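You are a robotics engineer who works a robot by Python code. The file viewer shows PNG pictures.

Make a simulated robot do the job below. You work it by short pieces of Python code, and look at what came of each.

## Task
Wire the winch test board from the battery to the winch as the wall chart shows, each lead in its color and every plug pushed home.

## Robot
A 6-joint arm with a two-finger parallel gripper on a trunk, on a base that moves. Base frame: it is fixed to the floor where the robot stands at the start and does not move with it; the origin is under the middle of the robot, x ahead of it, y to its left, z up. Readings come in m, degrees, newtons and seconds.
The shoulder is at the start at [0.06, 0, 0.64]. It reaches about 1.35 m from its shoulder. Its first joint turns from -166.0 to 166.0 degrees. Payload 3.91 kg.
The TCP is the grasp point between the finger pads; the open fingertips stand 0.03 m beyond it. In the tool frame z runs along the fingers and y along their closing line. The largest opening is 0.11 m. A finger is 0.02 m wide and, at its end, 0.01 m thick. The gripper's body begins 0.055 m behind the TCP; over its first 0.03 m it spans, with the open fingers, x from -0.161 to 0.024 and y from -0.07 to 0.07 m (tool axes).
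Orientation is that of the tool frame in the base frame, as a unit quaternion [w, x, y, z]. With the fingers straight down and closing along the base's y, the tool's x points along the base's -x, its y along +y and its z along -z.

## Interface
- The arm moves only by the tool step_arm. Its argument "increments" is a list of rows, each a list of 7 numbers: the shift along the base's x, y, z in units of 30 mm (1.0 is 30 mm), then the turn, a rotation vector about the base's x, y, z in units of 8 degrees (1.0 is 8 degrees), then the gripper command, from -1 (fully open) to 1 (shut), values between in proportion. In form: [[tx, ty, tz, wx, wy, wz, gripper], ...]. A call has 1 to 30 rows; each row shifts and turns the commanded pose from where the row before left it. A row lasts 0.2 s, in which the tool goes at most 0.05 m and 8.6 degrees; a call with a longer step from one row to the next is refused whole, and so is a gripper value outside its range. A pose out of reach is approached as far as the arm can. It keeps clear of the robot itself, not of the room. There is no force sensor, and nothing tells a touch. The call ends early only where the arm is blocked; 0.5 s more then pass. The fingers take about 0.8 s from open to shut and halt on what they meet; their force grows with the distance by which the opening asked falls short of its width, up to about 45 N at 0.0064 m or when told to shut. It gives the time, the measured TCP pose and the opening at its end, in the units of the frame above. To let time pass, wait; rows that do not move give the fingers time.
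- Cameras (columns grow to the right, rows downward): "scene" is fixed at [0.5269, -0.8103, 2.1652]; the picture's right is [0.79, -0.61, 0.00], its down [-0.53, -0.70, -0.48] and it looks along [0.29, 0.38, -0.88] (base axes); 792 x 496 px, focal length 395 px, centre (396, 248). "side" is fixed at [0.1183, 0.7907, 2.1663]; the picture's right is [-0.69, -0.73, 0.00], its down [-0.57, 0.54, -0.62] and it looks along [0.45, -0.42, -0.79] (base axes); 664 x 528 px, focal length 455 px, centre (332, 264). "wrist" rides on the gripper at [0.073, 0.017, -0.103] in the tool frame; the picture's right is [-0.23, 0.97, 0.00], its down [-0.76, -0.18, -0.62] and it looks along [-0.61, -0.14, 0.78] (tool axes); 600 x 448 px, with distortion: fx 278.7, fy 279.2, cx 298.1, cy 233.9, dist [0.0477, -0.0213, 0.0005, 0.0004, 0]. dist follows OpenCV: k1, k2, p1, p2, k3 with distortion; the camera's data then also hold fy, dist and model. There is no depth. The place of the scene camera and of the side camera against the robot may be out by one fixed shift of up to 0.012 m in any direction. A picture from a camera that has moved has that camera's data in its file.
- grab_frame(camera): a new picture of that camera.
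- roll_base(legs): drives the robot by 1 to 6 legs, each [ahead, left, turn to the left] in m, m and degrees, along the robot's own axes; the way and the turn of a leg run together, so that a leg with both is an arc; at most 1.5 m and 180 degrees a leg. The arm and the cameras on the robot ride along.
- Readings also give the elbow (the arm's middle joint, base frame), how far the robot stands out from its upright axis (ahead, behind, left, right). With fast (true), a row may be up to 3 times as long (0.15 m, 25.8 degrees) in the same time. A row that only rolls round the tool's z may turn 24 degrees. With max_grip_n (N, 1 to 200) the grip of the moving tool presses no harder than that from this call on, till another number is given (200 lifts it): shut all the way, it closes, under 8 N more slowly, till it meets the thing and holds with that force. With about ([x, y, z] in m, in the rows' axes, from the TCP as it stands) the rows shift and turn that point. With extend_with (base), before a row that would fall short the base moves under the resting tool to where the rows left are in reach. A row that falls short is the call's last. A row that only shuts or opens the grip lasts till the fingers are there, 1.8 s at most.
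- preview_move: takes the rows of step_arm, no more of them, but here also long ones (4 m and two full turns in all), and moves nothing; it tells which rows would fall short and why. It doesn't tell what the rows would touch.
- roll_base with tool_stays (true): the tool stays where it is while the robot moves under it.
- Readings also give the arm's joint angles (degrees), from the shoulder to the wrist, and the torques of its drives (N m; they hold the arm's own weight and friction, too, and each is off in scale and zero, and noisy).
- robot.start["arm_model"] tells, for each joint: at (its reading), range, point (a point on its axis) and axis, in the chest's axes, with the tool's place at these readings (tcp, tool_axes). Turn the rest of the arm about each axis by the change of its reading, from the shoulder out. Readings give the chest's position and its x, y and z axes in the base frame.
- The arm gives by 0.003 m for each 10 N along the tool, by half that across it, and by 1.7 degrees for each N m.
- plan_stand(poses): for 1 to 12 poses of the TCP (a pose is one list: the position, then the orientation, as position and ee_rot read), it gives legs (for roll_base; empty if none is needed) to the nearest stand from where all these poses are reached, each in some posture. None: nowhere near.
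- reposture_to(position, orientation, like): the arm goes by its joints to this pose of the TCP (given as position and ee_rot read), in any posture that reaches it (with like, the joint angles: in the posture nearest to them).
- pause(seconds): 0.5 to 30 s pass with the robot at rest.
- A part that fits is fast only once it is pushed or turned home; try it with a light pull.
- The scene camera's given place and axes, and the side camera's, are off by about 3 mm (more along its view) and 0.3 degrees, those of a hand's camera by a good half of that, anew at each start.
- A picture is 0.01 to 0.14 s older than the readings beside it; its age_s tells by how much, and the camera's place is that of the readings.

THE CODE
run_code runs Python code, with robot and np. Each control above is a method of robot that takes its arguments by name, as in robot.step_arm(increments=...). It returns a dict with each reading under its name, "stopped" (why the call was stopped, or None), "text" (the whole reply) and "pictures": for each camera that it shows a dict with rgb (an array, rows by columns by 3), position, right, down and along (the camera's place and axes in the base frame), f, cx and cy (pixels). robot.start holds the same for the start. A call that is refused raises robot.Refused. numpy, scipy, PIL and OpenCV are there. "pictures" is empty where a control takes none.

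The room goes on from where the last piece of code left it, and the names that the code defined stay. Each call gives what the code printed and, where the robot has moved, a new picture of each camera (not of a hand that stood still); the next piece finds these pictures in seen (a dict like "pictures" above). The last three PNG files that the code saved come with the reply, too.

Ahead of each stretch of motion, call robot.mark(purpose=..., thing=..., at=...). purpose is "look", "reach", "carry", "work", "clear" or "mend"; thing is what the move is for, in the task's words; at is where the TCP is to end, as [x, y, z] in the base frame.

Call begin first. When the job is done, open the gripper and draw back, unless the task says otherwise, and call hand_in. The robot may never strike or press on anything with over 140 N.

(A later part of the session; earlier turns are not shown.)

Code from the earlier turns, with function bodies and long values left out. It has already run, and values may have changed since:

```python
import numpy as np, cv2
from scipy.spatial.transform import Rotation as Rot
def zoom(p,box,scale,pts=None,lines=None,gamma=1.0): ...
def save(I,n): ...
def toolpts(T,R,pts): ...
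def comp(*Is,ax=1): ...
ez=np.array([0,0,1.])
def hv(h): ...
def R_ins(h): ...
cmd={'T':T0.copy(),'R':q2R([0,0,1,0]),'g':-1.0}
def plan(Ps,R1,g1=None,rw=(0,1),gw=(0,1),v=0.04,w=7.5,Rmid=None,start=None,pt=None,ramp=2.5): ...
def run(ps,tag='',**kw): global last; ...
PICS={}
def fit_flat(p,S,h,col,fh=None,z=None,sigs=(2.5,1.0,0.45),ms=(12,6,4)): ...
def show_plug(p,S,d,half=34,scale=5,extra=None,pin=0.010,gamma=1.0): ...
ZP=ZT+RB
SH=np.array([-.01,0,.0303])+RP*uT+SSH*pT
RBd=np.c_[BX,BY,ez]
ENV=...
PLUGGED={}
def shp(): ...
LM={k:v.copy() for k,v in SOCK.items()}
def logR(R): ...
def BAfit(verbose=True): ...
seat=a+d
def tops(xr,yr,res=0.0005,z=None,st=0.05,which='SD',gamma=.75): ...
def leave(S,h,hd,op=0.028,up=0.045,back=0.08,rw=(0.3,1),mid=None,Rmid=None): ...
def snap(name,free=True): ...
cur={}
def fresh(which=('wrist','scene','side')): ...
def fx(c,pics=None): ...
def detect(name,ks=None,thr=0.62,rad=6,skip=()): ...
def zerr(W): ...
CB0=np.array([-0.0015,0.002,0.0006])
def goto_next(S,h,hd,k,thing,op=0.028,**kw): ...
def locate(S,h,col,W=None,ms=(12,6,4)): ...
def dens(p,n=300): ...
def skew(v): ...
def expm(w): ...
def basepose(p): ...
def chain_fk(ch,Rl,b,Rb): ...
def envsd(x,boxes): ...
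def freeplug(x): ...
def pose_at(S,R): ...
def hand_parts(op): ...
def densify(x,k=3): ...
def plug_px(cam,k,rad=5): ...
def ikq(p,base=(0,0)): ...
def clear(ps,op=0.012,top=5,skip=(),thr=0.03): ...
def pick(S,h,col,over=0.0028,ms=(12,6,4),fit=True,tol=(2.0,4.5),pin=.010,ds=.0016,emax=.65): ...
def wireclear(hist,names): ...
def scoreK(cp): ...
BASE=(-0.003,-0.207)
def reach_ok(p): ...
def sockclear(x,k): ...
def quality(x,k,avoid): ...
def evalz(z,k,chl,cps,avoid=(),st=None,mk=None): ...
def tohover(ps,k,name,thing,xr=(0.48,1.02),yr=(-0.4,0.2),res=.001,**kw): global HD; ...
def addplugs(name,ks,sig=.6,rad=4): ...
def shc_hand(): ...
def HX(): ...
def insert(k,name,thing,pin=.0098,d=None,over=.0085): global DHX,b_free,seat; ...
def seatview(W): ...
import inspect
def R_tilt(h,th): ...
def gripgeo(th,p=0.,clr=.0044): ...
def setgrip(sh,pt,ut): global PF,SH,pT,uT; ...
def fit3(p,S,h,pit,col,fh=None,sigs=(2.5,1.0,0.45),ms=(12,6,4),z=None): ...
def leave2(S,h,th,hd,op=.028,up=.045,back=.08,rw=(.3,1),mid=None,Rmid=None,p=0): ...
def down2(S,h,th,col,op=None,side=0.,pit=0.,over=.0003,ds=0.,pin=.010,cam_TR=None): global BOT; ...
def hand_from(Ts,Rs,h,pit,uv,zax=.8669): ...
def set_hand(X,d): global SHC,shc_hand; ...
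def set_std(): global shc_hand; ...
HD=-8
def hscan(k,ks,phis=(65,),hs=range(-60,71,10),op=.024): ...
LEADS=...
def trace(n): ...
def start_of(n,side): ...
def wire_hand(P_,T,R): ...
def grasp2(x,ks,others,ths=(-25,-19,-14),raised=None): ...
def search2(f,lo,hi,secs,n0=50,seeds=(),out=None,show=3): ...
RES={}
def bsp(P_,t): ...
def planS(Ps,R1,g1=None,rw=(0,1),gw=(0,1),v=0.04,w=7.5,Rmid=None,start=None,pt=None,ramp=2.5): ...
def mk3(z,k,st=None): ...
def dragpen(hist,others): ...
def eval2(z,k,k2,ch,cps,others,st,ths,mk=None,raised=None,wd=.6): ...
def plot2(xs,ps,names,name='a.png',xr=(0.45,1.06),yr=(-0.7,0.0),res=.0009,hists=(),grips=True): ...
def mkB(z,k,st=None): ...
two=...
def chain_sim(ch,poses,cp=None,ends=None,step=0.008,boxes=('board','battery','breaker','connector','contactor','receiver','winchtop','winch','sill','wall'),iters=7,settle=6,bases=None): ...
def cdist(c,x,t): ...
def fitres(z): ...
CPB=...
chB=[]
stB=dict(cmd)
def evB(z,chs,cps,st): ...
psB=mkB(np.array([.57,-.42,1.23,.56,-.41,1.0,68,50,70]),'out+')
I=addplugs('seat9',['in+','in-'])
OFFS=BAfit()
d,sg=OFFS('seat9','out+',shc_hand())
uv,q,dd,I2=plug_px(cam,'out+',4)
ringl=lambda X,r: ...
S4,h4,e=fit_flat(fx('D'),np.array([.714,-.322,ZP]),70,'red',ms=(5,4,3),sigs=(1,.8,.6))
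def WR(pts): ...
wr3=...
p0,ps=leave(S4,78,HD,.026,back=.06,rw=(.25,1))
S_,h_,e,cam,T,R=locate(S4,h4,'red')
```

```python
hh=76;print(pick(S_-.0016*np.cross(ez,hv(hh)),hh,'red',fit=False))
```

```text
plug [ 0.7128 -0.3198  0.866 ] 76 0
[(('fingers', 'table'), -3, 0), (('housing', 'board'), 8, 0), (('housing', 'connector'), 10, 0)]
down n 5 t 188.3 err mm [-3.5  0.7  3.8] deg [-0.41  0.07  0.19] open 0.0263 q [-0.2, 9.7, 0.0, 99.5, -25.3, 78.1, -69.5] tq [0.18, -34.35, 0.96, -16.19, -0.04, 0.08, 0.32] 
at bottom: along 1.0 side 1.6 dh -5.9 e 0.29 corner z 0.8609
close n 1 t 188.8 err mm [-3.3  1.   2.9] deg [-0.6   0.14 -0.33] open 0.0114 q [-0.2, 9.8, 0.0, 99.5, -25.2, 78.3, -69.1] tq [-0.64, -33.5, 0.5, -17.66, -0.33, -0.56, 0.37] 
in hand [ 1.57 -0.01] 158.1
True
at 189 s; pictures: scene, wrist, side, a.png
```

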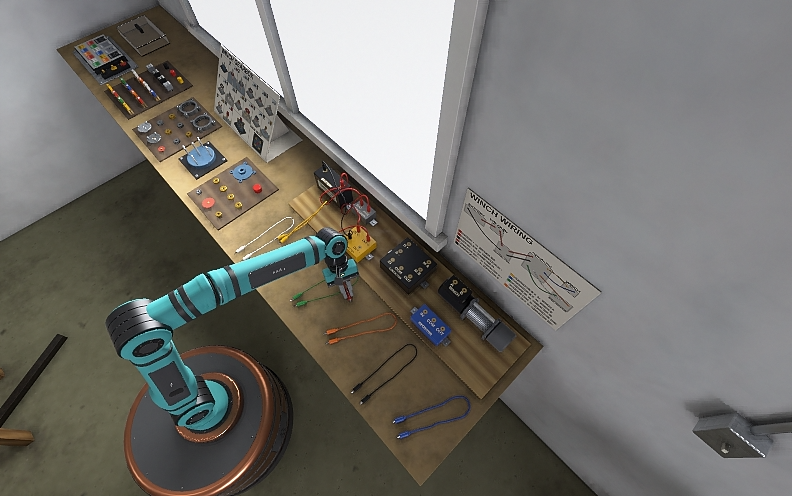

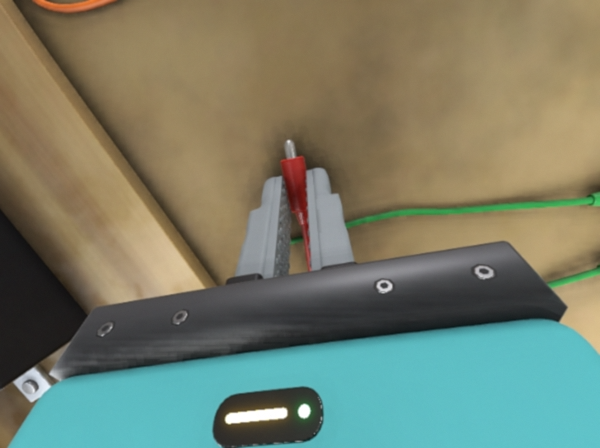

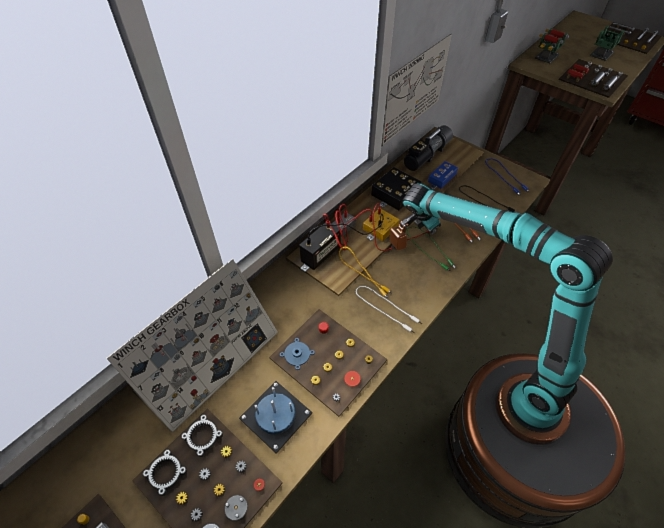

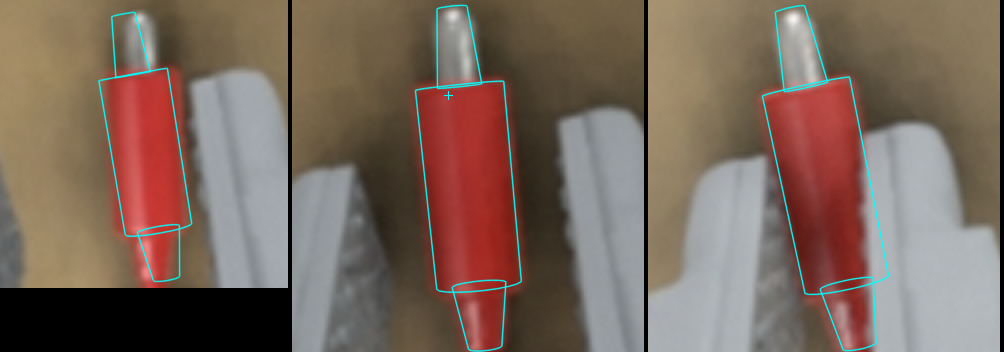

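```python
def fk4(ch,Rl,b,Rb):
    x,F=chain_fk(ch,Rl,b,Rb);return np.r_[x,[x[-3]+F[-1][:,1]*.012]],F
def held_sim(ch,base,poses,cp,extra=(),step=.01,iters=6,settle=10,tall={}):
    """first plug fixed at base=(point, frame); the far plug rides with the tool through poses"""
    boxes=['board','battery','breaker','connector','contactor','receiver','winchtop','winch','sill','wall'];added=[]
    for k_ in extra:
        u,v,z=LM[k_]@RBd;ENV['_'+k_]=(u-.011,u+.011,v-.011,v+.011,z-.02,z+tall.get(k_,.04));added.append('_'+k_)
    try:
        boxes+=added;Rl=ch['Rl'].copy();n=len(Rl);l=ch['l'];M=n+4;rest=ch['rest']*cp.get('al',1)
        m=np.r_[np.full(n,l[0]),0,0,0,0];rad=np.r_[np.full(n,.0018),-1,-1,-1,-1];rad[:2]=-1
        mask=(np.arange(n)[None,:]<np.minimum(np.arange(M),n)[:,None]).astype(float);kk=cp['k']/l[0]*np.array([cp.get('tw',1),1,1])
        b,Rb=base;x,F=fk4(ch,Rl,b,Rb);loc=(x[-4:]-poses[0]['T'])@poses[0]['R'];seq=[]
        for p0_,p1_ in zip(poses[:-1],poses[1:]):
            w=logR(p1_['R']@p0_['R'].T);a0,a1=p0_['T']+p0_['R']@loc[0],p1_['T']+p1_['R']@loc[0];k=max(1,int(np.ceil(max(np.linalg.norm(a1-a0)/step,np.linalg.norm(w)/.07))))
            seq+=[a0+(a1-a0)*t+(loc-loc[0])@(expm(w*t)@p0_['R']).T for t in np.arange(1,k+1)/k]
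        seq+=seq[-1:]*settle;Nf=np.where(envsd(x,boxes)[0]<rad+.001,m,0);Kc=300.;hist=[]
        for xe in seq:
            xp=x.copy();R_=Rl.copy();w=np.zeros((n,3));th0=Rot.from_matrix(Rl).as_rotvec()
            for it in range(iters):
                x,F=fk4(ch,R_,b,Rb)
                J=(-skew(x[:,None]-x[None,:n])@F[None,:n])*mask[:,:,None,None];J=J.transpose(0,2,1,3).reshape(M,3,3*n)
                sd,nn=envsd(x,boxes);pen=rad-sd;dx=x-xp;dt_=dx-(dx*nn).sum(1)[:,None]*nn
                eps=max(.02*.35**it,3e-4);cw=cp['M0']/np.maximum(np.linalg.norm(w,axis=1),eps)+.002
                cf=cp['mu']*Nf/np.maximum(np.linalg.norm(dt_,axis=1),max(.004*.4**it,1e-4))
                NN=nn[:,:,None]*nn[:,None,:];visc=(m+.01)*cp.get('vs',8)*.5
                A0=cf[:,None,None]*(np.eye(3)-NN)+visc[:,None,None]*np.eye(3);g0=m[:,None]*ez+cf[:,None]*dt_+visc[:,None]*dx
                A0[-4:]+=20000*np.eye(3);g0[-4:]+=20000*(x[-4:]-xe)
                act=pen>-2e-4;J2=J.reshape(-1,3*n);th=th0+w;a_=np.linalg.norm(th,axis=1)+1e-9;ex=np.maximum(a_-cp.get('lim',9),0);kl=.5
                for _ in range(3):
                    A=A0+(act*Kc)[:,None,None]*NN;g=g0-(act*Kc*pen)[:,None]*nn
                    H_=J2.T@(A@J).reshape(-1,3*n)+np.diag(((cw+kl*(ex>0))[:,None]+kk).ravel());dw=-np.linalg.solve(H_,J2.T@g.ravel()+(cw[:,None]*w+kk*(th-rest)+(kl*ex/a_)[:,None]*th).ravel())
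                    pn=pen-((J@dw)*nn).sum(1);a2=pn>0
                    if (a2==act).all(): break
                    act=a2
                Nf=.5*Nf+.5*np.minimum(Kc*np.maximum(pn,0)*act,1.5);dw=dw.reshape(n,3);dw*=min(1,.25/(np.abs(dw).max()+1e-9));w+=dw;R_=expm(w)@Rl
            Rl=R_;x,F=fk4(ch,Rl,b,Rb);hist.append(x[:n+1])
    finally:
        for k_ in added: del ENV[k_]
    return x[:n+1],dict(ch,Rl=Rl),hist
fin9=pose_at(LM['out+'],psB[-1]['R']);ch2s=[]
Sg=shp()+CB0;Sg[2]=ZP
for c_,cp in zip(chB,CPB):
    x,c2,_=chain_sim(c_,[stB]+psB+[fin9],cp,step=.012,settle=10);print(freeplug(x),np.linalg.norm(wr3[:,None]-densify(x)[None],axis=2).min(1).mean().round(4))
    x,c2,_=chain_sim(c2,[fin9],cp,ends=[(Sg,hv(76))],settle=10);ch2s.append(c2)
HFi=hand_parts(.024)['fingers']
def future(x,ks,hds={}):
    """clearance of a wire from later plugging poses"""
    w=densify(x[1:-2],3);o={}
    for k_ in ks:
        R=R_ins(hds.get(k_,18));T=LM[k_]-R@SH;d=w-LM[k_];m=d[:,2]>-.004
        fq=toolpts(T,R,HFi[::3]);o[k_]=(round(np.linalg.norm(d[m,:2],axis=1).min()*1e3),round(np.linalg.norm(w[:,None]-fq[None],axis=2).min()*1e3),round(wire_hand(w,T,R)*1e3))
    return o
def mkC(z,k,st=None):
    st=st or cmd;goal=LM[k]+[0,0,.024]-CB0;a=st['T']+st['R']@SH
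    return planS([a+[0,0,.07],z[0:3],z[3:6],goal+[-.02,0,.065],goal+[0,0,.025],goal],R_ins(z[8]),Rmid=R_tilt(z[6],z[7]),rw=(0.05,.85),v=.04,start=st)
st0=dict(cmd);xs=[]
for z in([.74,-.33,1.05,.88,-.31,1.06,45,25,18],[.74,-.36,1.15,.88,-.34,1.2,45,25,18],[.78,-.25,1.15,.92,-.22,1.12,45,25,18]):
    ps=mkC(np.array(z),'B+');print(len(ps),clear(ps[1:],top=3),min(ikq(p,BASE)[1] for p in ps))
    for c2,cp in zip(ch2s,CPB):
        x,_,hist=held_sim(c2,basepose(fin9),[st0]+ps+[pose_at(LM['B+'],ps[-1]['R'])],cp,extra=['in-','in+'],tall={'in-':.06,'in+':.05});xs.append(x)
        print('  apex',x[10].round(3),future(x,['out-','B-','IN']))
plot2(xs,None,[],xr=(.68,1.08),yr=(-.5,0.05),res=.0006,grips=False);
```

```text
(array([ 0.682, -0.33 ,  0.866]), 57, 0) 0.0117
(array([ 0.637, -0.319,  0.866]), 49, 0) 0.0332
(array([ 0.682, -0.318,  0.866]), 54, -1) 0.0102
21 [(('housing', 'connector'), 12, 0), (('camera', 'contactor'), 22, 19), (('fingers', 'contactor'), 27, 19)] 31
  apex [ 0.84  -0.348  0.991] {'out-': (43, 51, 69), 'B-': (6, 8, -19), 'IN': (17, 4, -5)}
  apex [ 0.873 -0.364  0.954] {'out-': (45, 51, 107), 'B-': (9, 4, -22), 'IN': (3, 3, 13)}
  apex [ 0.837 -0.349  0.945] {'out-': (41, 48, 66), 'B-': (3, 3, -17), 'IN': (9, 4, 4)}
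23 [(('housing', 'connector'), 12, 0), (('camera', 'contactor'), 22, 21), (('fingers', 'contactor'), 27, 21)] 31
  apex [ 0.84  -0.348  0.991] {'out-': (43, 51, 69), 'B-': (6, 8, -19), 'IN': (17, 4, -5)}
  apex [ 0.873 -0.364  0.954] {'out-': (45, 51, 107), 'B-': (9, 4, -22), 'IN': (3, 3, 12)}
  apex [ 0.837 -0.349  0.945] {'out-': (41, 48, 66), 'B-': (3, 3, -17), 'IN': (9, 4, 4)}
22 [(('housing', 'connector'), 11, 0), (('camera', 'contactor'), 22, 20), (('fingers', 'contactor'), 27, 20)] 31
  apex [ 0.84  -0.348  0.991] {'out-': (43, 51, 69), 'B-': (6, 8, -19), 'IN': (17, 4, -5)}
  apex [ 0.873 -0.364  0.955] {'out-': (45, 51, 106), 'B-': (9, 4, -22), 'IN': (3, 3, 12)}
  apex [ 0.837 -0.349  0.945] {'out-': (41, 48, 66), 'B-': (3, 3, -17), 'IN': (9, 4, 4)}
at 189 s; pictures: a.png
```

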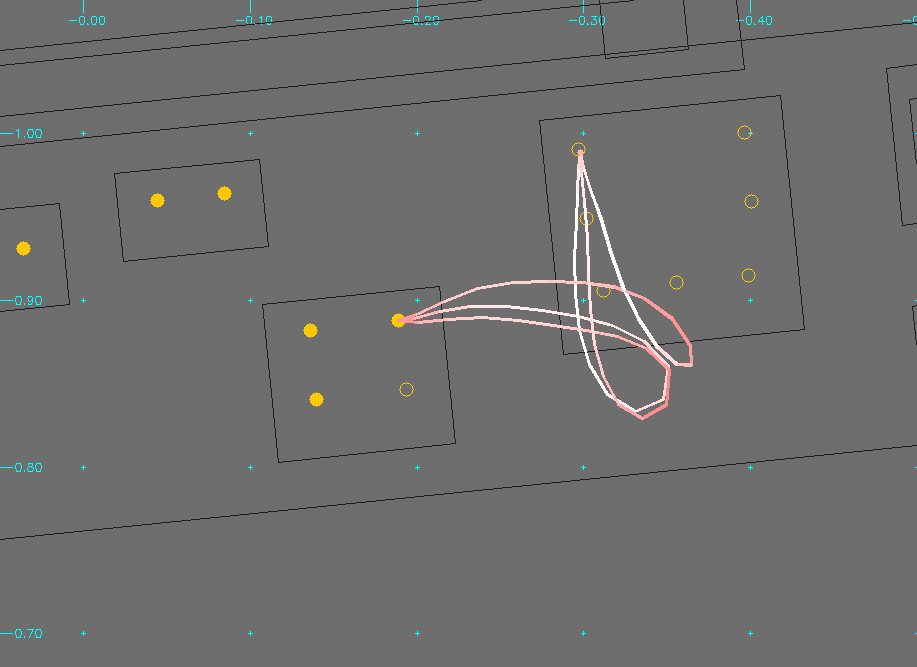

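```python
src=inspect.getsource(held_sim).replace("g0=m[:,None]*ez+","g0=m[:,None]*(ez-cp.get('gl',0*ez))+")
# hand as an obstacle for the wire
src=src.replace("seq+=[a0+(a1-a0)*t+(loc-loc[0])@(expm(w*t)@p0_['R']).T for t in np.arange(1,k+1)/k]","seq+=[(a0+(a1-a0)*t+(loc-loc[0])@(expm(w*t)@p0_['R']).T,a0+(a1-a0)*t-expm(w*t)@p0_['R']@loc[0],expm(w*t)@p0_['R']) for t in np.arange(1,k+1)/k]")
src=src.replace("for xe in seq:","for xe,Th,Rh in seq:").replace("sd,nn=envsd(x,boxes);pen=rad-sd;","sd,nn=envsd(x,boxes);sd,nn=withhand(x,sd,nn,Th,Rh,hand,n);pen=rad-sd;").replace("tall={}):","tall={},hand=True):")
HB2=np.array([[-.012,.012,-.026,.026,-.06,.02],[-.026,.026,-.056,.056,-.11,-.055],[-.045,.045,-.05,.05,-.25,-.11],[-.163,-.10,-.03,.04,-.135,-.062],[-.11,-.03,-.012,.016,-.14,-.10],[.02,.097,-.004,.036,-.13,-.092]])
def withhand(x,sd,nn,T,R,hand,n):
    if not hand: return sd,nn
    q=(x-T)@R;lo,hi=HB2[:,0::2],HB2[:,1::2];d=np.maximum(lo[None]-q[:,None],q[:,None]-hi[None]);s=np.sqrt((np.maximum(d,0)**2).sum(2))+np.minimum(d.max(2),0);b=s.argmin(1);ar=np.arange(len(x));s=s[ar,b]-.002
    v=q-np.clip(q,lo[b],hi[b]);ln=np.linalg.norm(v,axis=1)
    for j in np.where(ln<1e-9)[0]:
        a=d[j,b[j]].argmax();v[j]=np.eye(3)[a]*(1 if q[j,a]>(lo[b[j],a]+hi[b[j],a])/2 else -1);ln[j]=1
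    k=s<sd;k[n-1:]=False;sd=np.where(k,s,sd);nn=np.where(k[:,None],(v/ln[:,None])@R.T,nn);return sd,nn
exec(src);HELD_SRC=src
xs=[];ps=mkC(np.array([.74,-.33,1.05,.88,-.31,1.06,45,25,18]),'B+');finB=pose_at(LM['B+'],ps[-1]['R']);kw=dict(extra=['in-','in+'],tall={'in-':.06,'in+':.05})
for c2,cp in zip(ch2s,CPB):
    x,c3,hist=held_sim(c2,basepose(fin9),[st0]+ps+[finB],cp,**kw);print('with hand',x[10].round(3))
    x,c4_,_=held_sim(c3,basepose(fin9),[finB],cp,hand=False,settle=60,**kw);print(' released',x[10].round(3));xs.append(x)
    x,c4_,_=held_sim(c3,basepose(fin9),[finB],dict(cp,gl=3*hv(45)),hand=False,settle=60,**kw);print(' pushed',x[10].round(3))
    x,c4_,_=held_sim(c4_,basepose(fin9),[finB],cp,hand=False,settle=150,**kw);print(' pushed, released',x[10].round(3));xs.append(x)
plot2(xs,None,[],xr=(.68,1.08),yr=(-.5,0.05),res=.0006,grips=False);
```

```text
with hand [ 0.821 -0.267  1.052]
 released [ 0.821 -0.267  1.052]
 pushed [ 0.821 -0.267  1.052]
 pushed, released [ 0.821 -0.267  1.052]
with hand [ 0.818 -0.296  0.981]
 released [ 0.818 -0.296  0.981]
 pushed [ 0.818 -0.296  0.981]
 pushed, released [ 0.818 -0.296  0.981]
with hand [ 0.801 -0.274  0.997]
 released [ 0.801 -0.274  0.997]
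 pushed [ 0.801 -0.274  0.997]
 pushed, released [ 0.801 -0.274  0.997]
at 189 s; pictures: a.png
```

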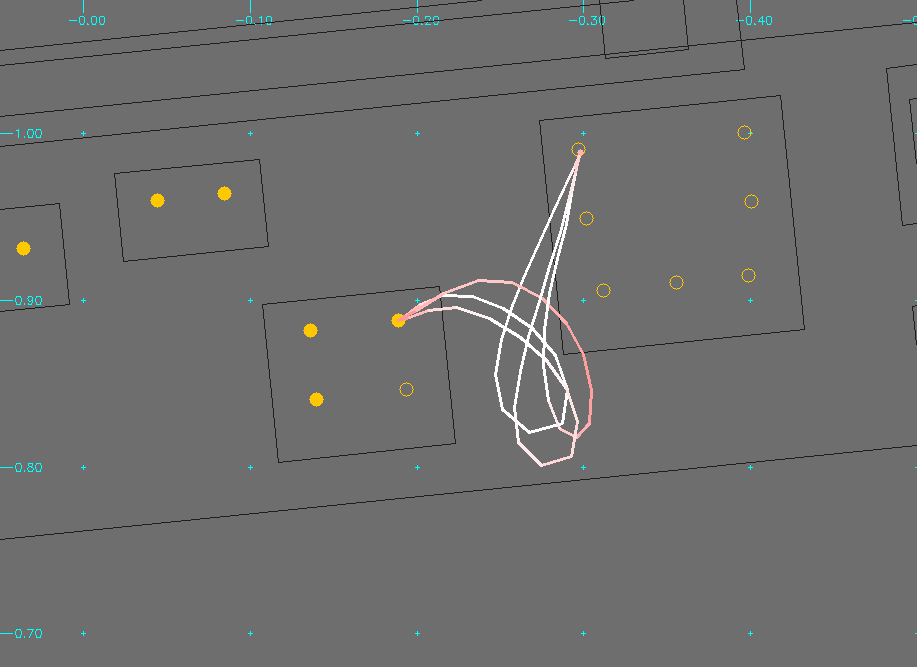

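```python
xs=[]
for c2,cp in zip(ch2s,CPB):
    x,c3,hist=held_sim(c2,basepose(fin9),[st0]+ps+[finB],cp,**kw);print('with hand',x[10].round(3))
    x,c4_,_=held_sim(c3,basepose(fin9),[finB]*2,cp,hand=False,settle=80,**kw);print(' released',x[10].round(3));xs.append(x)
    x,c4_,_=held_sim(c3,basepose(fin9),[finB]*2,dict(cp,gl=4*hv(45)),hand=False,settle=60,**kw);print(' pushed',x[10].round(3))
    x,c4_,_=held_sim(c4_,basepose(fin9),[finB]*2,cp,hand=False,settle=200,**kw);print(' pushed, released',x[10].round(3));xs.append(x)
plot2(xs,None,[],xr=(.68,1.08),yr=(-.5,0.05),res=.0006,grips=False);
```

```text
with hand [ 0.821 -0.267  1.052]
 released [ 0.84  -0.348  0.991]
 pushed [ 1.03  -0.145  1.047]
 pushed, released [ 0.84  -0.348  0.992]
with hand [ 0.818 -0.296  0.981]
 released [ 0.873 -0.364  0.953]
 pushed [ 1.03  -0.122  1.036]
 pushed, released [ 0.873 -0.364  0.954]
with hand [ 0.801 -0.274  0.997]
 released [ 0.837 -0.349  0.944]
 pushed [ 1.025 -0.13   1.041]
 pushed, released [ 0.837 -0.349  0.944]
at 189 s; pictures: a.png
```

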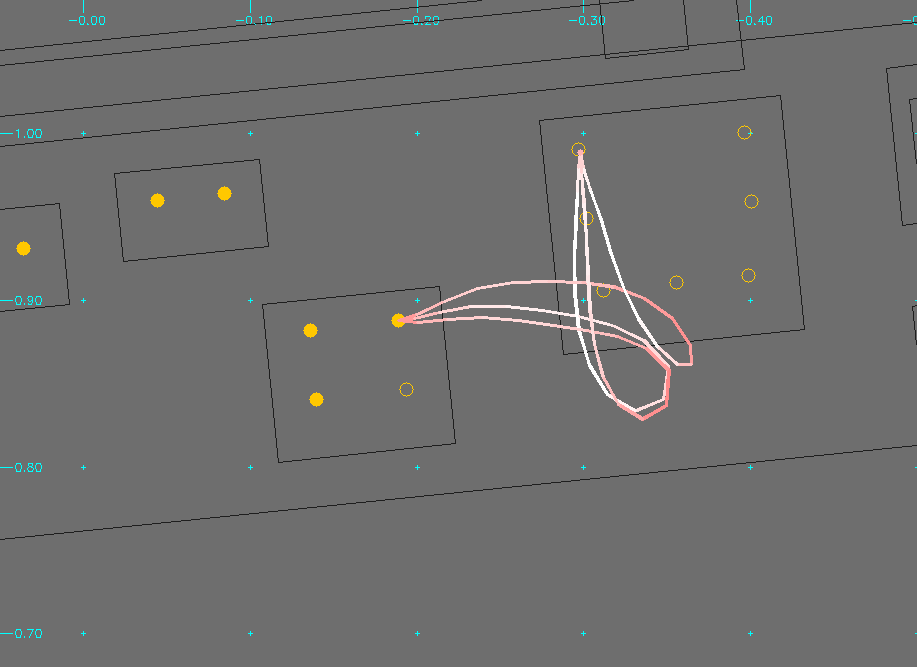

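```python
ps=mkC(np.array([.73,-.36,1.10,.88,-.34,1.13,48,25,18]),'B+');finB=pose_at(LM['B+'],ps[-1]['R'])
for c2,cp in zip(ch2s,CPB):
    x,c3,hist=held_sim(c2,basepose(fin9),[st0]+ps+[finB],cp,**kw);print(x[10].round(3),max(np.linalg.norm(H[0]-H[-2]) for H in hist).round(3))
psC=ps
print(tohover(ps,'B+','hover10','third red lead to contactor B+',xr=(0.62,1.08),yr=(-0.55,0.05),res=.0009))
```

```text
[ 0.822 -0.267  1.053] 0.249
[ 0.863 -0.311  1.067] 0.249
[ 0.8   -0.275  1.004] 0.249
hover10 n 22 t 193.7 err mm [-2.9  1.7  0.6] deg [ 0.03  0.29 -0.36] open 0.0113 q [11.8, 15.9, 0.0, 92.2, 70.7, 28.6, -81.9] tq [-0.58, -45.36, 1.08, -20.1, 0.77, -0.26, 0.37] 
BA rms 0.76 mount [ 0.7  0.  -4.3 -1.7 -2.6 -2.3] cb [-2.1  1.3  0.5] ep [ 1.1 -0.1 -1.3] bad []
offset [  1.9   0.7 -24.8] +- [0.8 0.5 0.2]
True
at 194 s; pictures: scene, wrist, side, a.png, b.png
```

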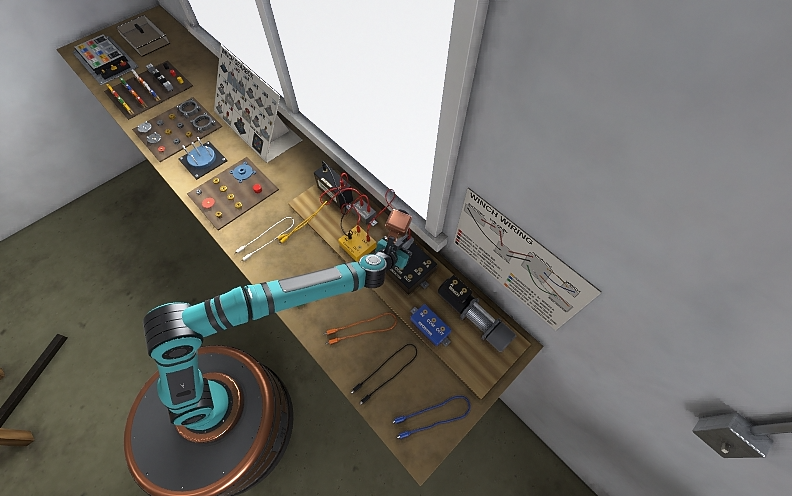

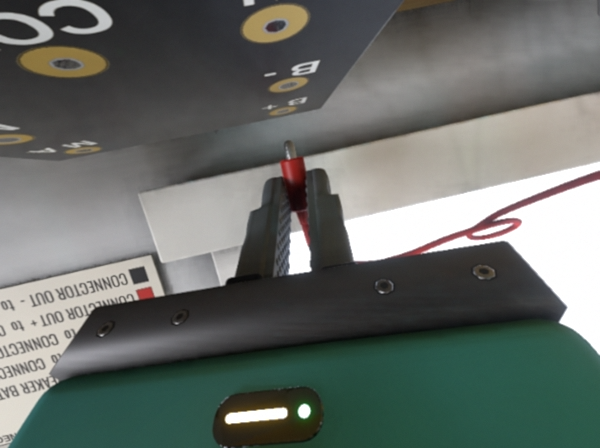

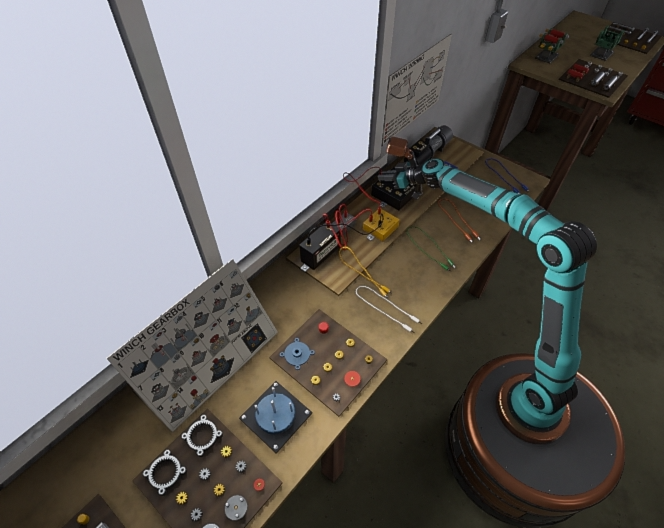

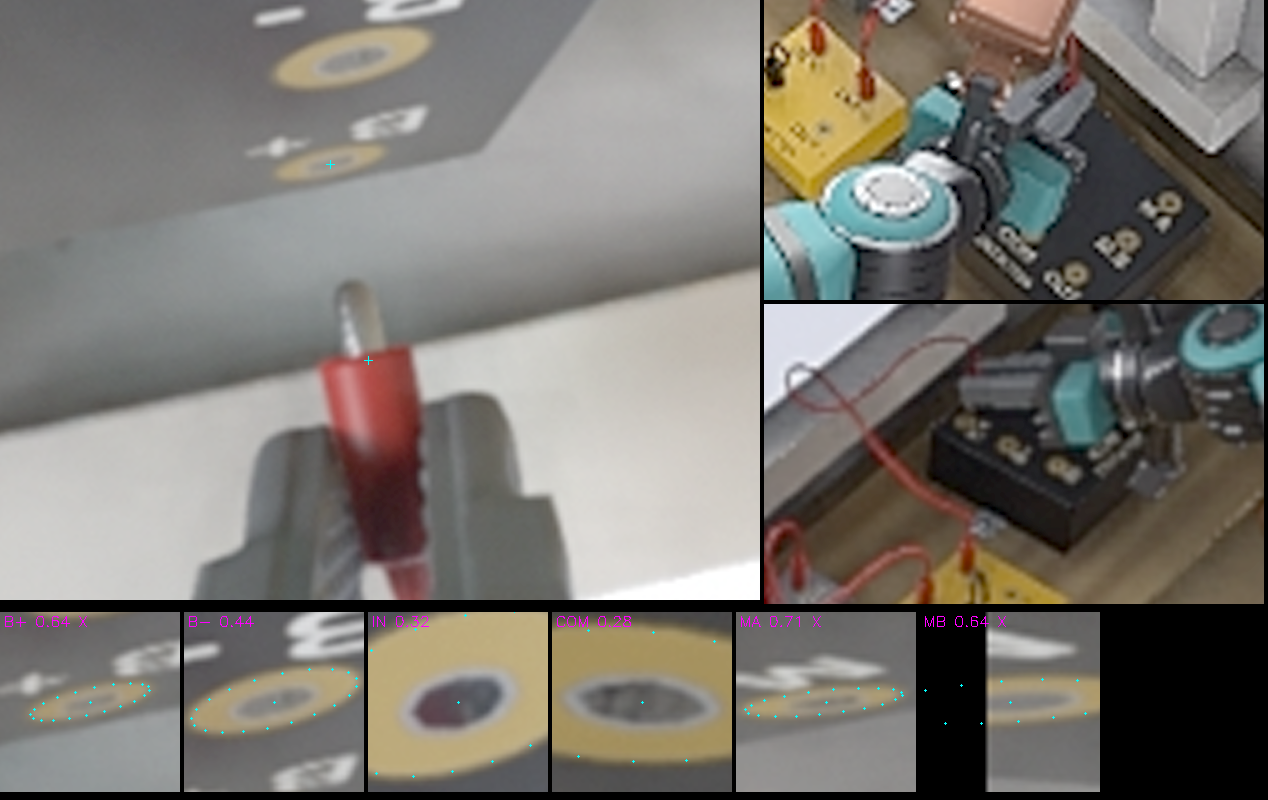

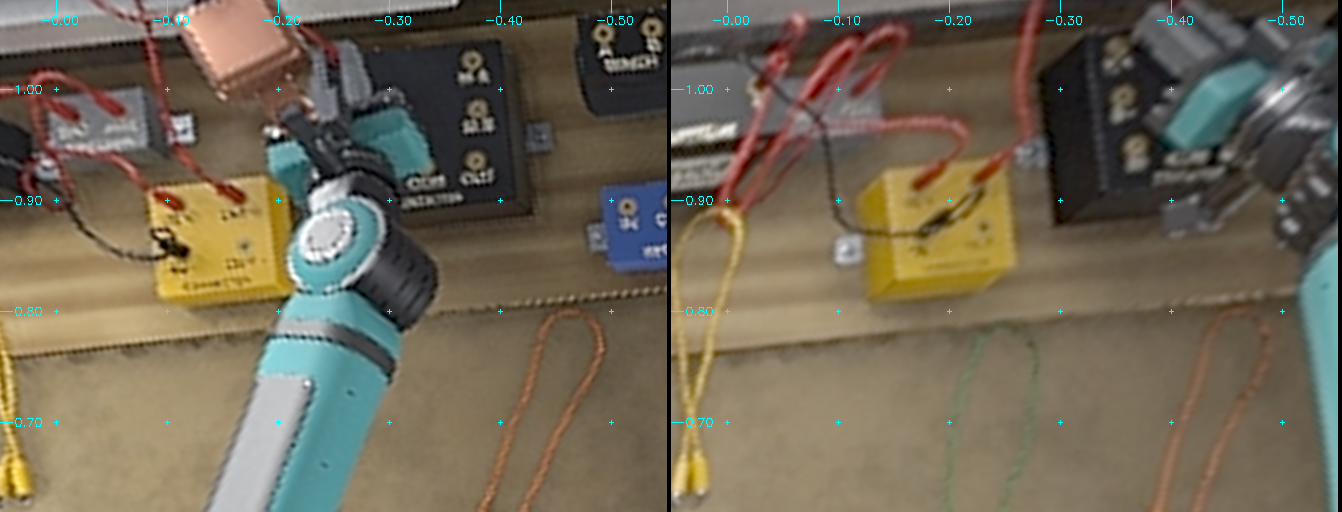

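```python
detect('hover10',['B+','MA'],thr=.75);OFFS=BAfit();d,sg=OFFS('hover10','B+',shc_hand());print((d*1e3).round(1),(sg*1e3).round(1))
print(np.array([LM[k_]@RBd for k_ in('B+','B-','IN','COM','OUT','MB','MA','rIN','rCOM','rOUT','wA','wB')]).round(4))
print(insert('B+','hover10','red plug in contactor B+',over=.0075))
```

```text
BA rms 0.76 mount [ 0.8 -0.  -4.3 -1.8 -2.7 -2.3] cb [-2.1  1.3  0.5] ep [ 1.  -0.2 -1.5] bad []
[  1.9   0.7 -24.9] [0.7 0.2 0.1]
[[ 0.9553 -0.3966  0.9288]
 [ 0.9134 -0.3967  0.9288]
 [ 0.8697 -0.4028  0.9288]
 [ 0.8699 -0.4469  0.9288]
 [ 0.8699 -0.4905  0.9288]
 [ 0.9138 -0.4965  0.9288]
 [ 0.9558 -0.4964  0.9288]
 [ 0.824  -0.6115  0.9095]
 [ 0.8242 -0.6515  0.9095]
 [ 0.8244 -0.6914  0.9095]
 [ 0.9457 -0.6198  0.9821]
 [ 0.9453 -0.6609  0.9821]]
d [  1.9   0.7 -24.9]
half n 6 t 195.1 err mm [-3.6  2.7  4.5] deg [ 0.22 -0.25 -0.29] open 0.0113 q [11.8, 16.7, 0.0, 93.5, 75.6, 28.0, -87.2] tq [0.26, -34.11, 0.61, -12.84, -0.33, -0.56, 0.31] 
lag 3.5
home n 4 t 196.0 err mm [-4.1  1.7 10.7] deg [ 0.32 -0.91 -0.29] open 0.0113 q [11.8, 16.8, 0.0, 94.2, 78.5, 27.7, -90.1] tq [1.19, -26.34, 1.03, -5.28, -1.6, -0.29, 0.41] 
gap 2.0
pull n 4 t 197.0 err mm [-3.3  1.3  0. ] deg [ 0.18 -0.   -0.29] open 0.0113 q [11.7, 16.7, 0.0, 93.8, 75.5, 27.8, -87.2] tq [-0.88, -42.13, 0.83, -17.44, 0.55, -0.27, 0.26] 
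gap in pull 1.2
True
at 197 s; pictures: scene, wrist, side, a.png
```

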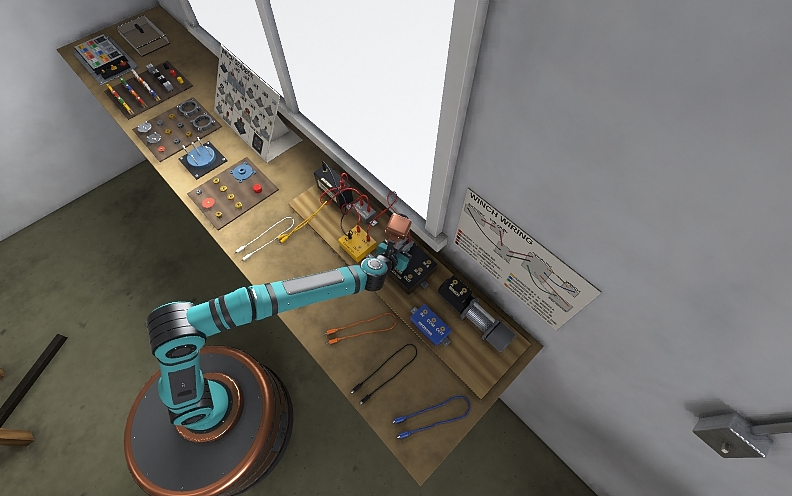

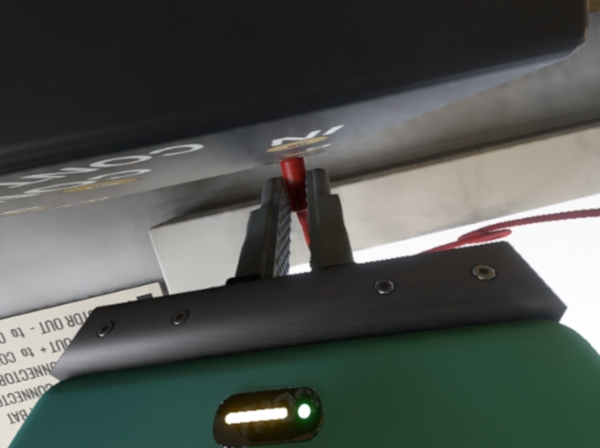

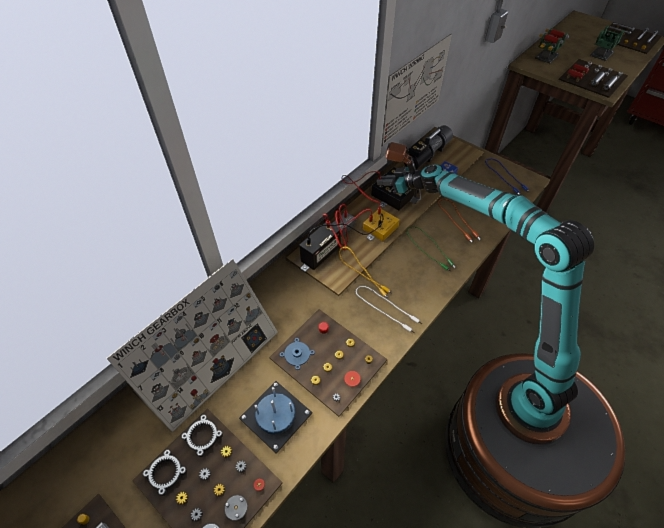

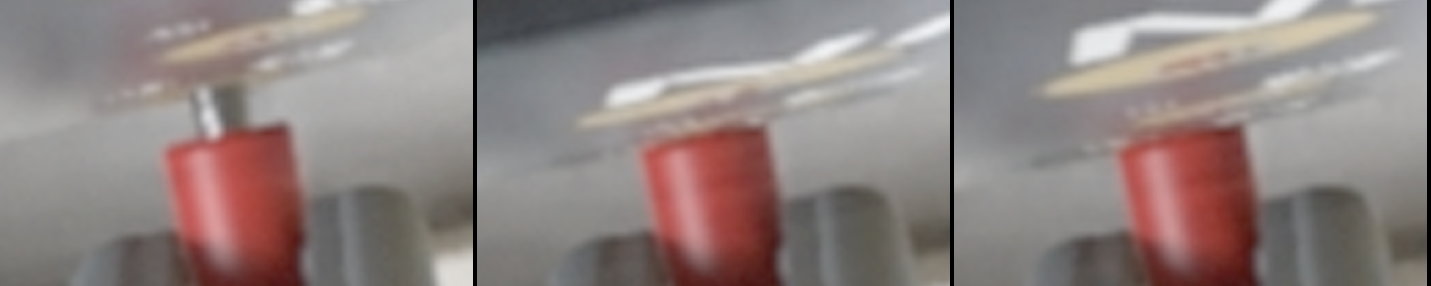

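```python
ps=plan([shp()+[0,0,.0025]],cmd['R'],v=.006,ramp=1);r=run(ps,'pull');fresh();save(seatview(cur['wrist']),'a.png');print('gap',(zerr(cur['wrist'])[2]-b_free+.0041)*1e3)
def press(k,Is=(),over=.0065):
    ps=plan([seat+[0,0,-over]],cmd['R'],v=.005,ramp=1);ps+=ps[-1:]
    r=run(ps,'home');fresh(['wrist']);Wb=cur['wrist'];g=(zerr(Wb)[2]-b_free-over)*1e3;print('gap',g.round(1))
    if r['stopped'] or g>2.6: save(comp(*Is,seatview(Wb)),'a.png');print('NOT HOME?');return False
    up=.0019+max(0,g)*.001
    ps=plan([seat+[0,0,up]],cmd['R'],v=.006,ramp=1);ps+=ps[-1:]
    r=run(ps,'pull');fresh();Wc=cur['wrist'];print('gap in pull',((zerr(Wc)[2]-b_free+up)*1e3).round(1))
    save(comp(*Is,seatview(Wb),seatview(Wc)),'a.png');PLUGGED[k]=LM[k].copy();return True
```

```text
pull n 2 t 197.7 err mm [-3.1  1.3 -2.3] deg [ 0.05  0.56 -0.45] open 0.0113 q [11.7, 16.7, 0.0, 93.6, 74.3, 27.8, -86.0] tq [-0.46, -47.68, 1.22, -21.44, 1.49, -0.28, 0.03] 
gap 0.5676126068108267
at 198 s; pictures: scene, wrist, side, a.png
```

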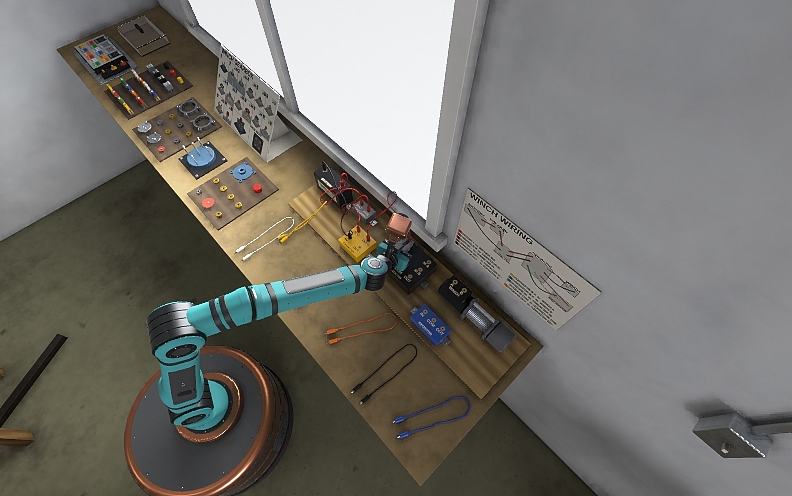

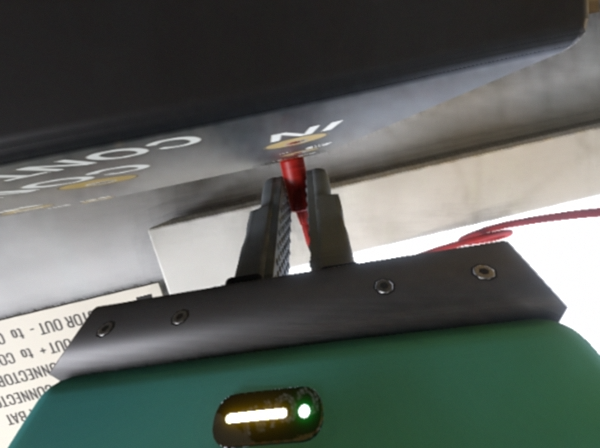

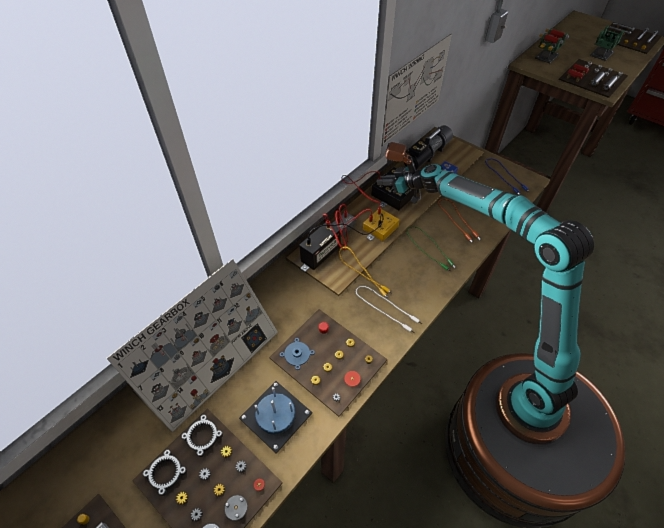

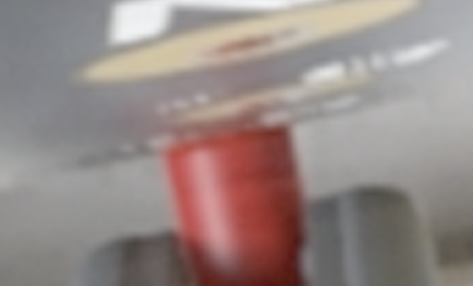

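```python
save(tops((0.50,0.9),(-0.68,-0.15),.0008,st=.05),'b.png')
LEADS['K2']=((.5517,-.5801),3,LEADS['K2'][2],(.5539,-.6241),2.5)
LEADS['orange']=((.582,-.371),-16,[(.68,-.403),(.72,-.416),(.77,-.432),(.795,-.448),(.801,-.465),(.79,-.485),(.765,-.488),(.73,-.469),(.69,-.446),(.66,-.432)],(.573,-.402),-18)
CPK=[dict(CPB[0],vs=8),dict(CPB[0],k=.00045,mp=.13,al=1,M0=4e-4,mu=.6,vs=8)]
oth=np.concatenate([trace(n) for n in('orange','green','blue')])
for side,k1,k2,hr,ths in(('R','out-','B-',(20,72),(-25,-19,-14)),('L','B-','out-',(10,48),(-25,-19)),('R','B-','out-',(10,48),(-25,-19))):
    ch,st=start_of('K2',side)
    lo=[.52,-.68,.95,.48,-.62,.95,.6,-.55,.96,-30,-10,hr[0]];hi=[.78,-.48,1.35,.85,-.3,1.36,.9,-.25,1.2,85,65,hr[1]]
    print(side,k1);RES[side+k1]=search2(lambda z:eval2(z,k1,k2,ch,CPK,oth,st,ths,mk3),lo,hi,95,n0=40,seeds=[[.56,-.6,1.15,.56,-.45,1.3,.6,-.38,1.0,55,45,hr[1]]])
```

```text
L 0.432
R out-
n 342
  0.018 0.026 26 [ 0.78 -0.56  1.    0.55 -0.51  1.19  0.81 -0.26  1.2  56.11 25.5  71.96] [(array([ 0.667, -0.328,  0.866]), 64, -1), (array([ 0.671, -0.376,  0.866]), 58, -1)]
  0.018 0.026 27 [ 0.75 -0.56  1.08  0.55 -0.5   1.24  0.79 -0.25  1.19 61.43 31.11 72.  ] [(array([ 0.653, -0.32 ,  0.866]), 60, 0), (array([ 0.656, -0.367,  0.866]), 54, -1)]
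  0.018 0.026 28 [ 0.78 -0.58  1.03  0.55 -0.5   1.27  0.8  -0.25  1.17 58.76 38.64 72.  ] [(array([ 0.659, -0.325,  0.866]), 61, 0), (array([ 0.66 , -0.371,  0.866]), 55, -1)]
L 0.432
L B-
n 369
  0.01 0.019 27 [  0.67  -0.48   1.34   0.61  -0.57   1.02   0.87  -0.55   0.96 -14.72  38.43  17.66] [(array([ 0.735, -0.582,  0.866]), 65, -1), (array([ 0.692, -0.568,  0.866]), 39, -1)]
  0.009 0.016 25 [  0.73  -0.48   1.24   0.64  -0.62   1.04   0.9   -0.54   0.98 -30.    11.45  16.3 ] [(array([ 0.741, -0.586,  0.866]), 66, -1), (array([ 0.711, -0.567,  0.866]), 38, -1)]
  0.009 0.016 25 [  0.63  -0.5    1.23   0.66  -0.62   0.99   0.87  -0.54   0.96 -23.    35.35  14.48] [(array([ 0.735, -0.581,  0.866]), 65, -1), (array([ 0.705, -0.559,  0.866]), 37, -1)]
L 0.432
R B-
n 421
  -0.004 0.005 32 [ 0.7  -0.64  1.1   0.59 -0.43  1.36  0.66 -0.35  1.13 57.72 65.   43.2 ] [(array([ 0.671, -0.321,  0.865]), 20, 1), (array([ 0.665, -0.382,  0.866]), 25, -1)]
  -0.005 0.004 29 [ 0.7  -0.58  1.03  0.61 -0.41  1.36  0.63 -0.38  1.14 43.55 53.01 41.08] [(array([ 0.676, -0.322,  0.865]), 20, 1), (array([ 0.665, -0.385,  0.866]), 24, -1)]
  -0.005 0.003 29 [ 0.71 -0.58  1.03  0.6  -0.38  1.36  0.6  -0.4   1.14 29.42 52.36 37.14] [(array([ 0.683, -0.326,  0.865]), 22, 1), (array([ 0.668, -0.382,  0.866]), 22, 0)]
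at 198 s; pictures: b.png
```

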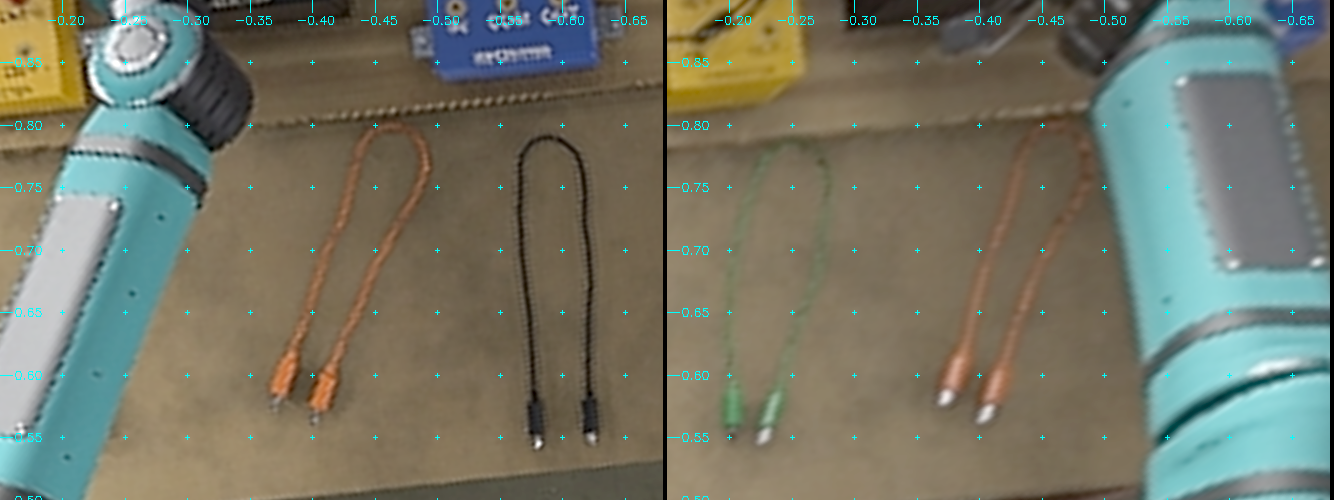

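```python
ch,st=start_of('K2','R');CPK3=CPK+[dict(CPB[1],vs=8)]
lo=[.52,-.68,.95,.48,-.62,.95,.6,-.55,.96,-30,-10,40];hi=[.78,-.48,1.35,.85,-.3,1.36,.9,-.25,1.25,85,65,72]
RES['K']=search2(lambda z:eval2(z,'out-','B-',ch,CPK3,oth,st,(-25,-19,-14),mk3),lo,hi,150,n0=5,seeds=[o[1] for o in RES['Rout-'][:8]])
o=RES['K'][0];hs=[chain_sim(ch,[st]+o[3]+[pose_at(LM['out-'],o[3][-1]['R'])],cp,step=.012)[2] for cp in CPK3]
plot2(o[2],o[3],['orange','green','blue'],hists=hs);print([grasp2(x,['out-'],oth) for x in o[2]]);print(np.array([p['T']+p['R']@SH for p in o[3]])[::2].round(3))
```

```text
L 0.432
n 347
  0.018 0.026 28 [ 0.71 -0.5   1.05  0.48 -0.45  1.04  0.75 -0.25  1.25 44.89 62.37 71.93] [(array([ 0.636, -0.314,  0.866]), 56, 0), (array([ 0.639, -0.365,  0.866]), 50, -1), (array([ 0.62 , -0.31 ,  0.866]), 53, -1)]
  0.018 0.026 29 [ 0.75 -0.53  1.09  0.49 -0.4   1.03  0.79 -0.26  1.25 36.02 65.   72.  ] [(array([ 0.645, -0.319,  0.866]), 58, 0), (array([ 0.647, -0.368,  0.866]), 52, -1), (array([ 0.629, -0.318,  0.866]), 56, -1)]
  0.018 0.026 29 [ 0.73 -0.5   1.02  0.49 -0.47  1.07  0.77 -0.26  1.25 51.95 62.78 70.7 ] [(array([ 0.643, -0.318,  0.866]), 57, 0), (array([ 0.647, -0.367,  0.866]), 51, -1), (array([ 0.628, -0.312,  0.866]), 54, -1)]
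[(np.float64(0.026592424726893302), -19), (np.float64(0.026057442231321434), -19), (0.026, -14)]
[[ 0.556 -0.626  0.874]
 [ 0.579 -0.605  0.931]
 [ 0.618 -0.562  0.986]
 [ 0.634 -0.52   1.022]
 [ 0.609 -0.486  1.043]
 [ 0.577 -0.46   1.056]
 [ 0.563 -0.429  1.077]
 [ 0.577 -0.4    1.101]
 [ 0.619 -0.354  1.136]
 [ 0.682 -0.304  1.157]
 [ 0.746 -0.258  1.139]
 [ 0.797 -0.226  1.083]
 [ 0.832 -0.205  1.01 ]
 [ 0.847 -0.196  0.946]]
at 198 s; pictures: a.png
```

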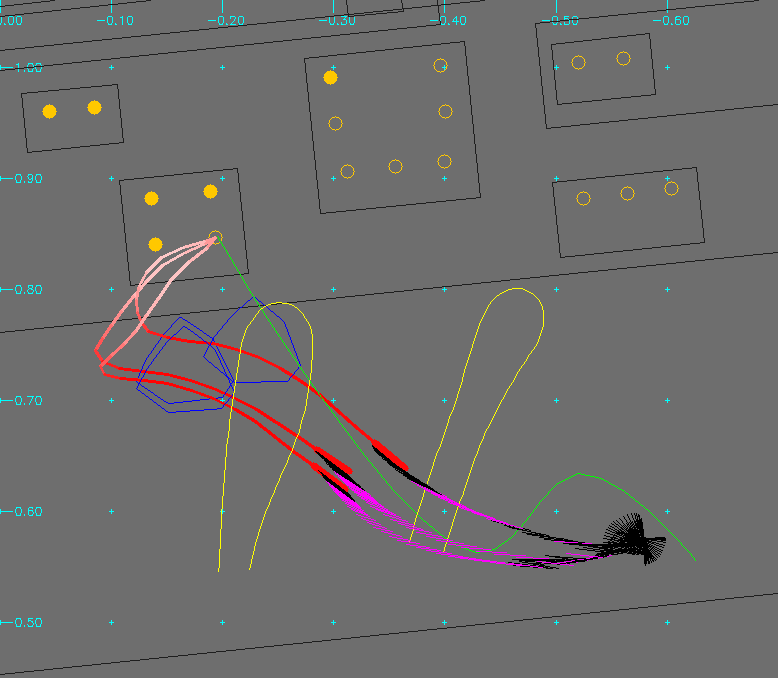

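```python
oo=trace('orange');cand=[]
for z in([.60,-.58,1.15,.60,-.42,1.34,.68,-.30,1.10,55,40,70],[.60,-.58,1.15,.61,-.44,1.32,.68,-.32,1.15,55,45,70],[.60,-.56,1.12,.61,-.42,1.28,.70,-.30,1.18,55,45,70],[.62,-.56,1.2,.62,-.40,1.32,.66,-.32,1.05,55,45,70],[.62,-.56,1.12,.64,-.44,1.26,.72,-.30,1.2,55,45,70]):
    ps=mk3(np.array(z),'out-',st);row=[];hs=[];xs=[]
    for cp in CPK3:
        x,_,hist=chain_sim(ch,[st]+ps+[pose_at(LM['out-'],ps[-1]['R'])],cp,step=.012);hs.append(hist);xs.append(x)
        pit=[freeplug(H)[2] for H in hist if np.linalg.norm(oo[:,:2]-H[-2,:2],axis=1).min()<.015]
        row.append((freeplug(x),round(grasp2(x,['out-'],oth)[0],3),min(pit) if pit else None))
    print(len(ps),round(max((p['T']+p['R']@SH)[2] for p in ps),2),row);cand.append((z,ps,hs,xs))
plot2(cand[2][3],cand[2][1],['orange','green','blue'],hists=cand[2][2]);
```

```text
28 1.27 [((array([ 0.62 , -0.302,  0.866]), 50, 0), np.float64(0.022), 62), ((array([ 0.631, -0.391,  0.866]), 48, -1), np.float64(-0.001), -1), ((array([ 0.618, -0.277,  0.866]), 47, -1), np.float64(0.0), 60)]
29 1.26 [((array([ 0.628, -0.308,  0.866]), 52, 0), np.float64(0.024), 62), ((array([ 0.639, -0.393,  0.866]), 50, -1), np.float64(-0.0), -1), ((array([ 0.63 , -0.284,  0.866]), 50, -1), np.float64(0.002), 54)]
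28 1.24 [((array([ 0.642, -0.316,  0.866]), 56, 0), np.float64(0.026), 71), ((array([ 0.636, -0.378,  0.866]), 49, 0), np.float64(0.013), 4), ((array([ 0.672, -0.266,  0.866]), 58, -1), np.float64(0.001), 72)]
29 1.26 [((array([ 0.621, -0.306,  0.866]), 51, 0), np.float64(0.025), 65), ((array([ 0.633, -0.405,  0.866]), 52, -1), np.float64(-0.01), -1), ((array([ 0.616, -0.291,  0.866]), 49, -1), np.float64(0.013), 55)]
28 1.23 [((array([ 0.655, -0.325,  0.866]), 59, -1), 0.026, 68), ((array([ 0.65 , -0.383,  0.866]), 53, 0), np.float64(0.013), 14), ((array([ 0.691, -0.273,  0.866]), 65, -1), np.float64(-0.001), 70)]
at 198 s; pictures: a.png
```

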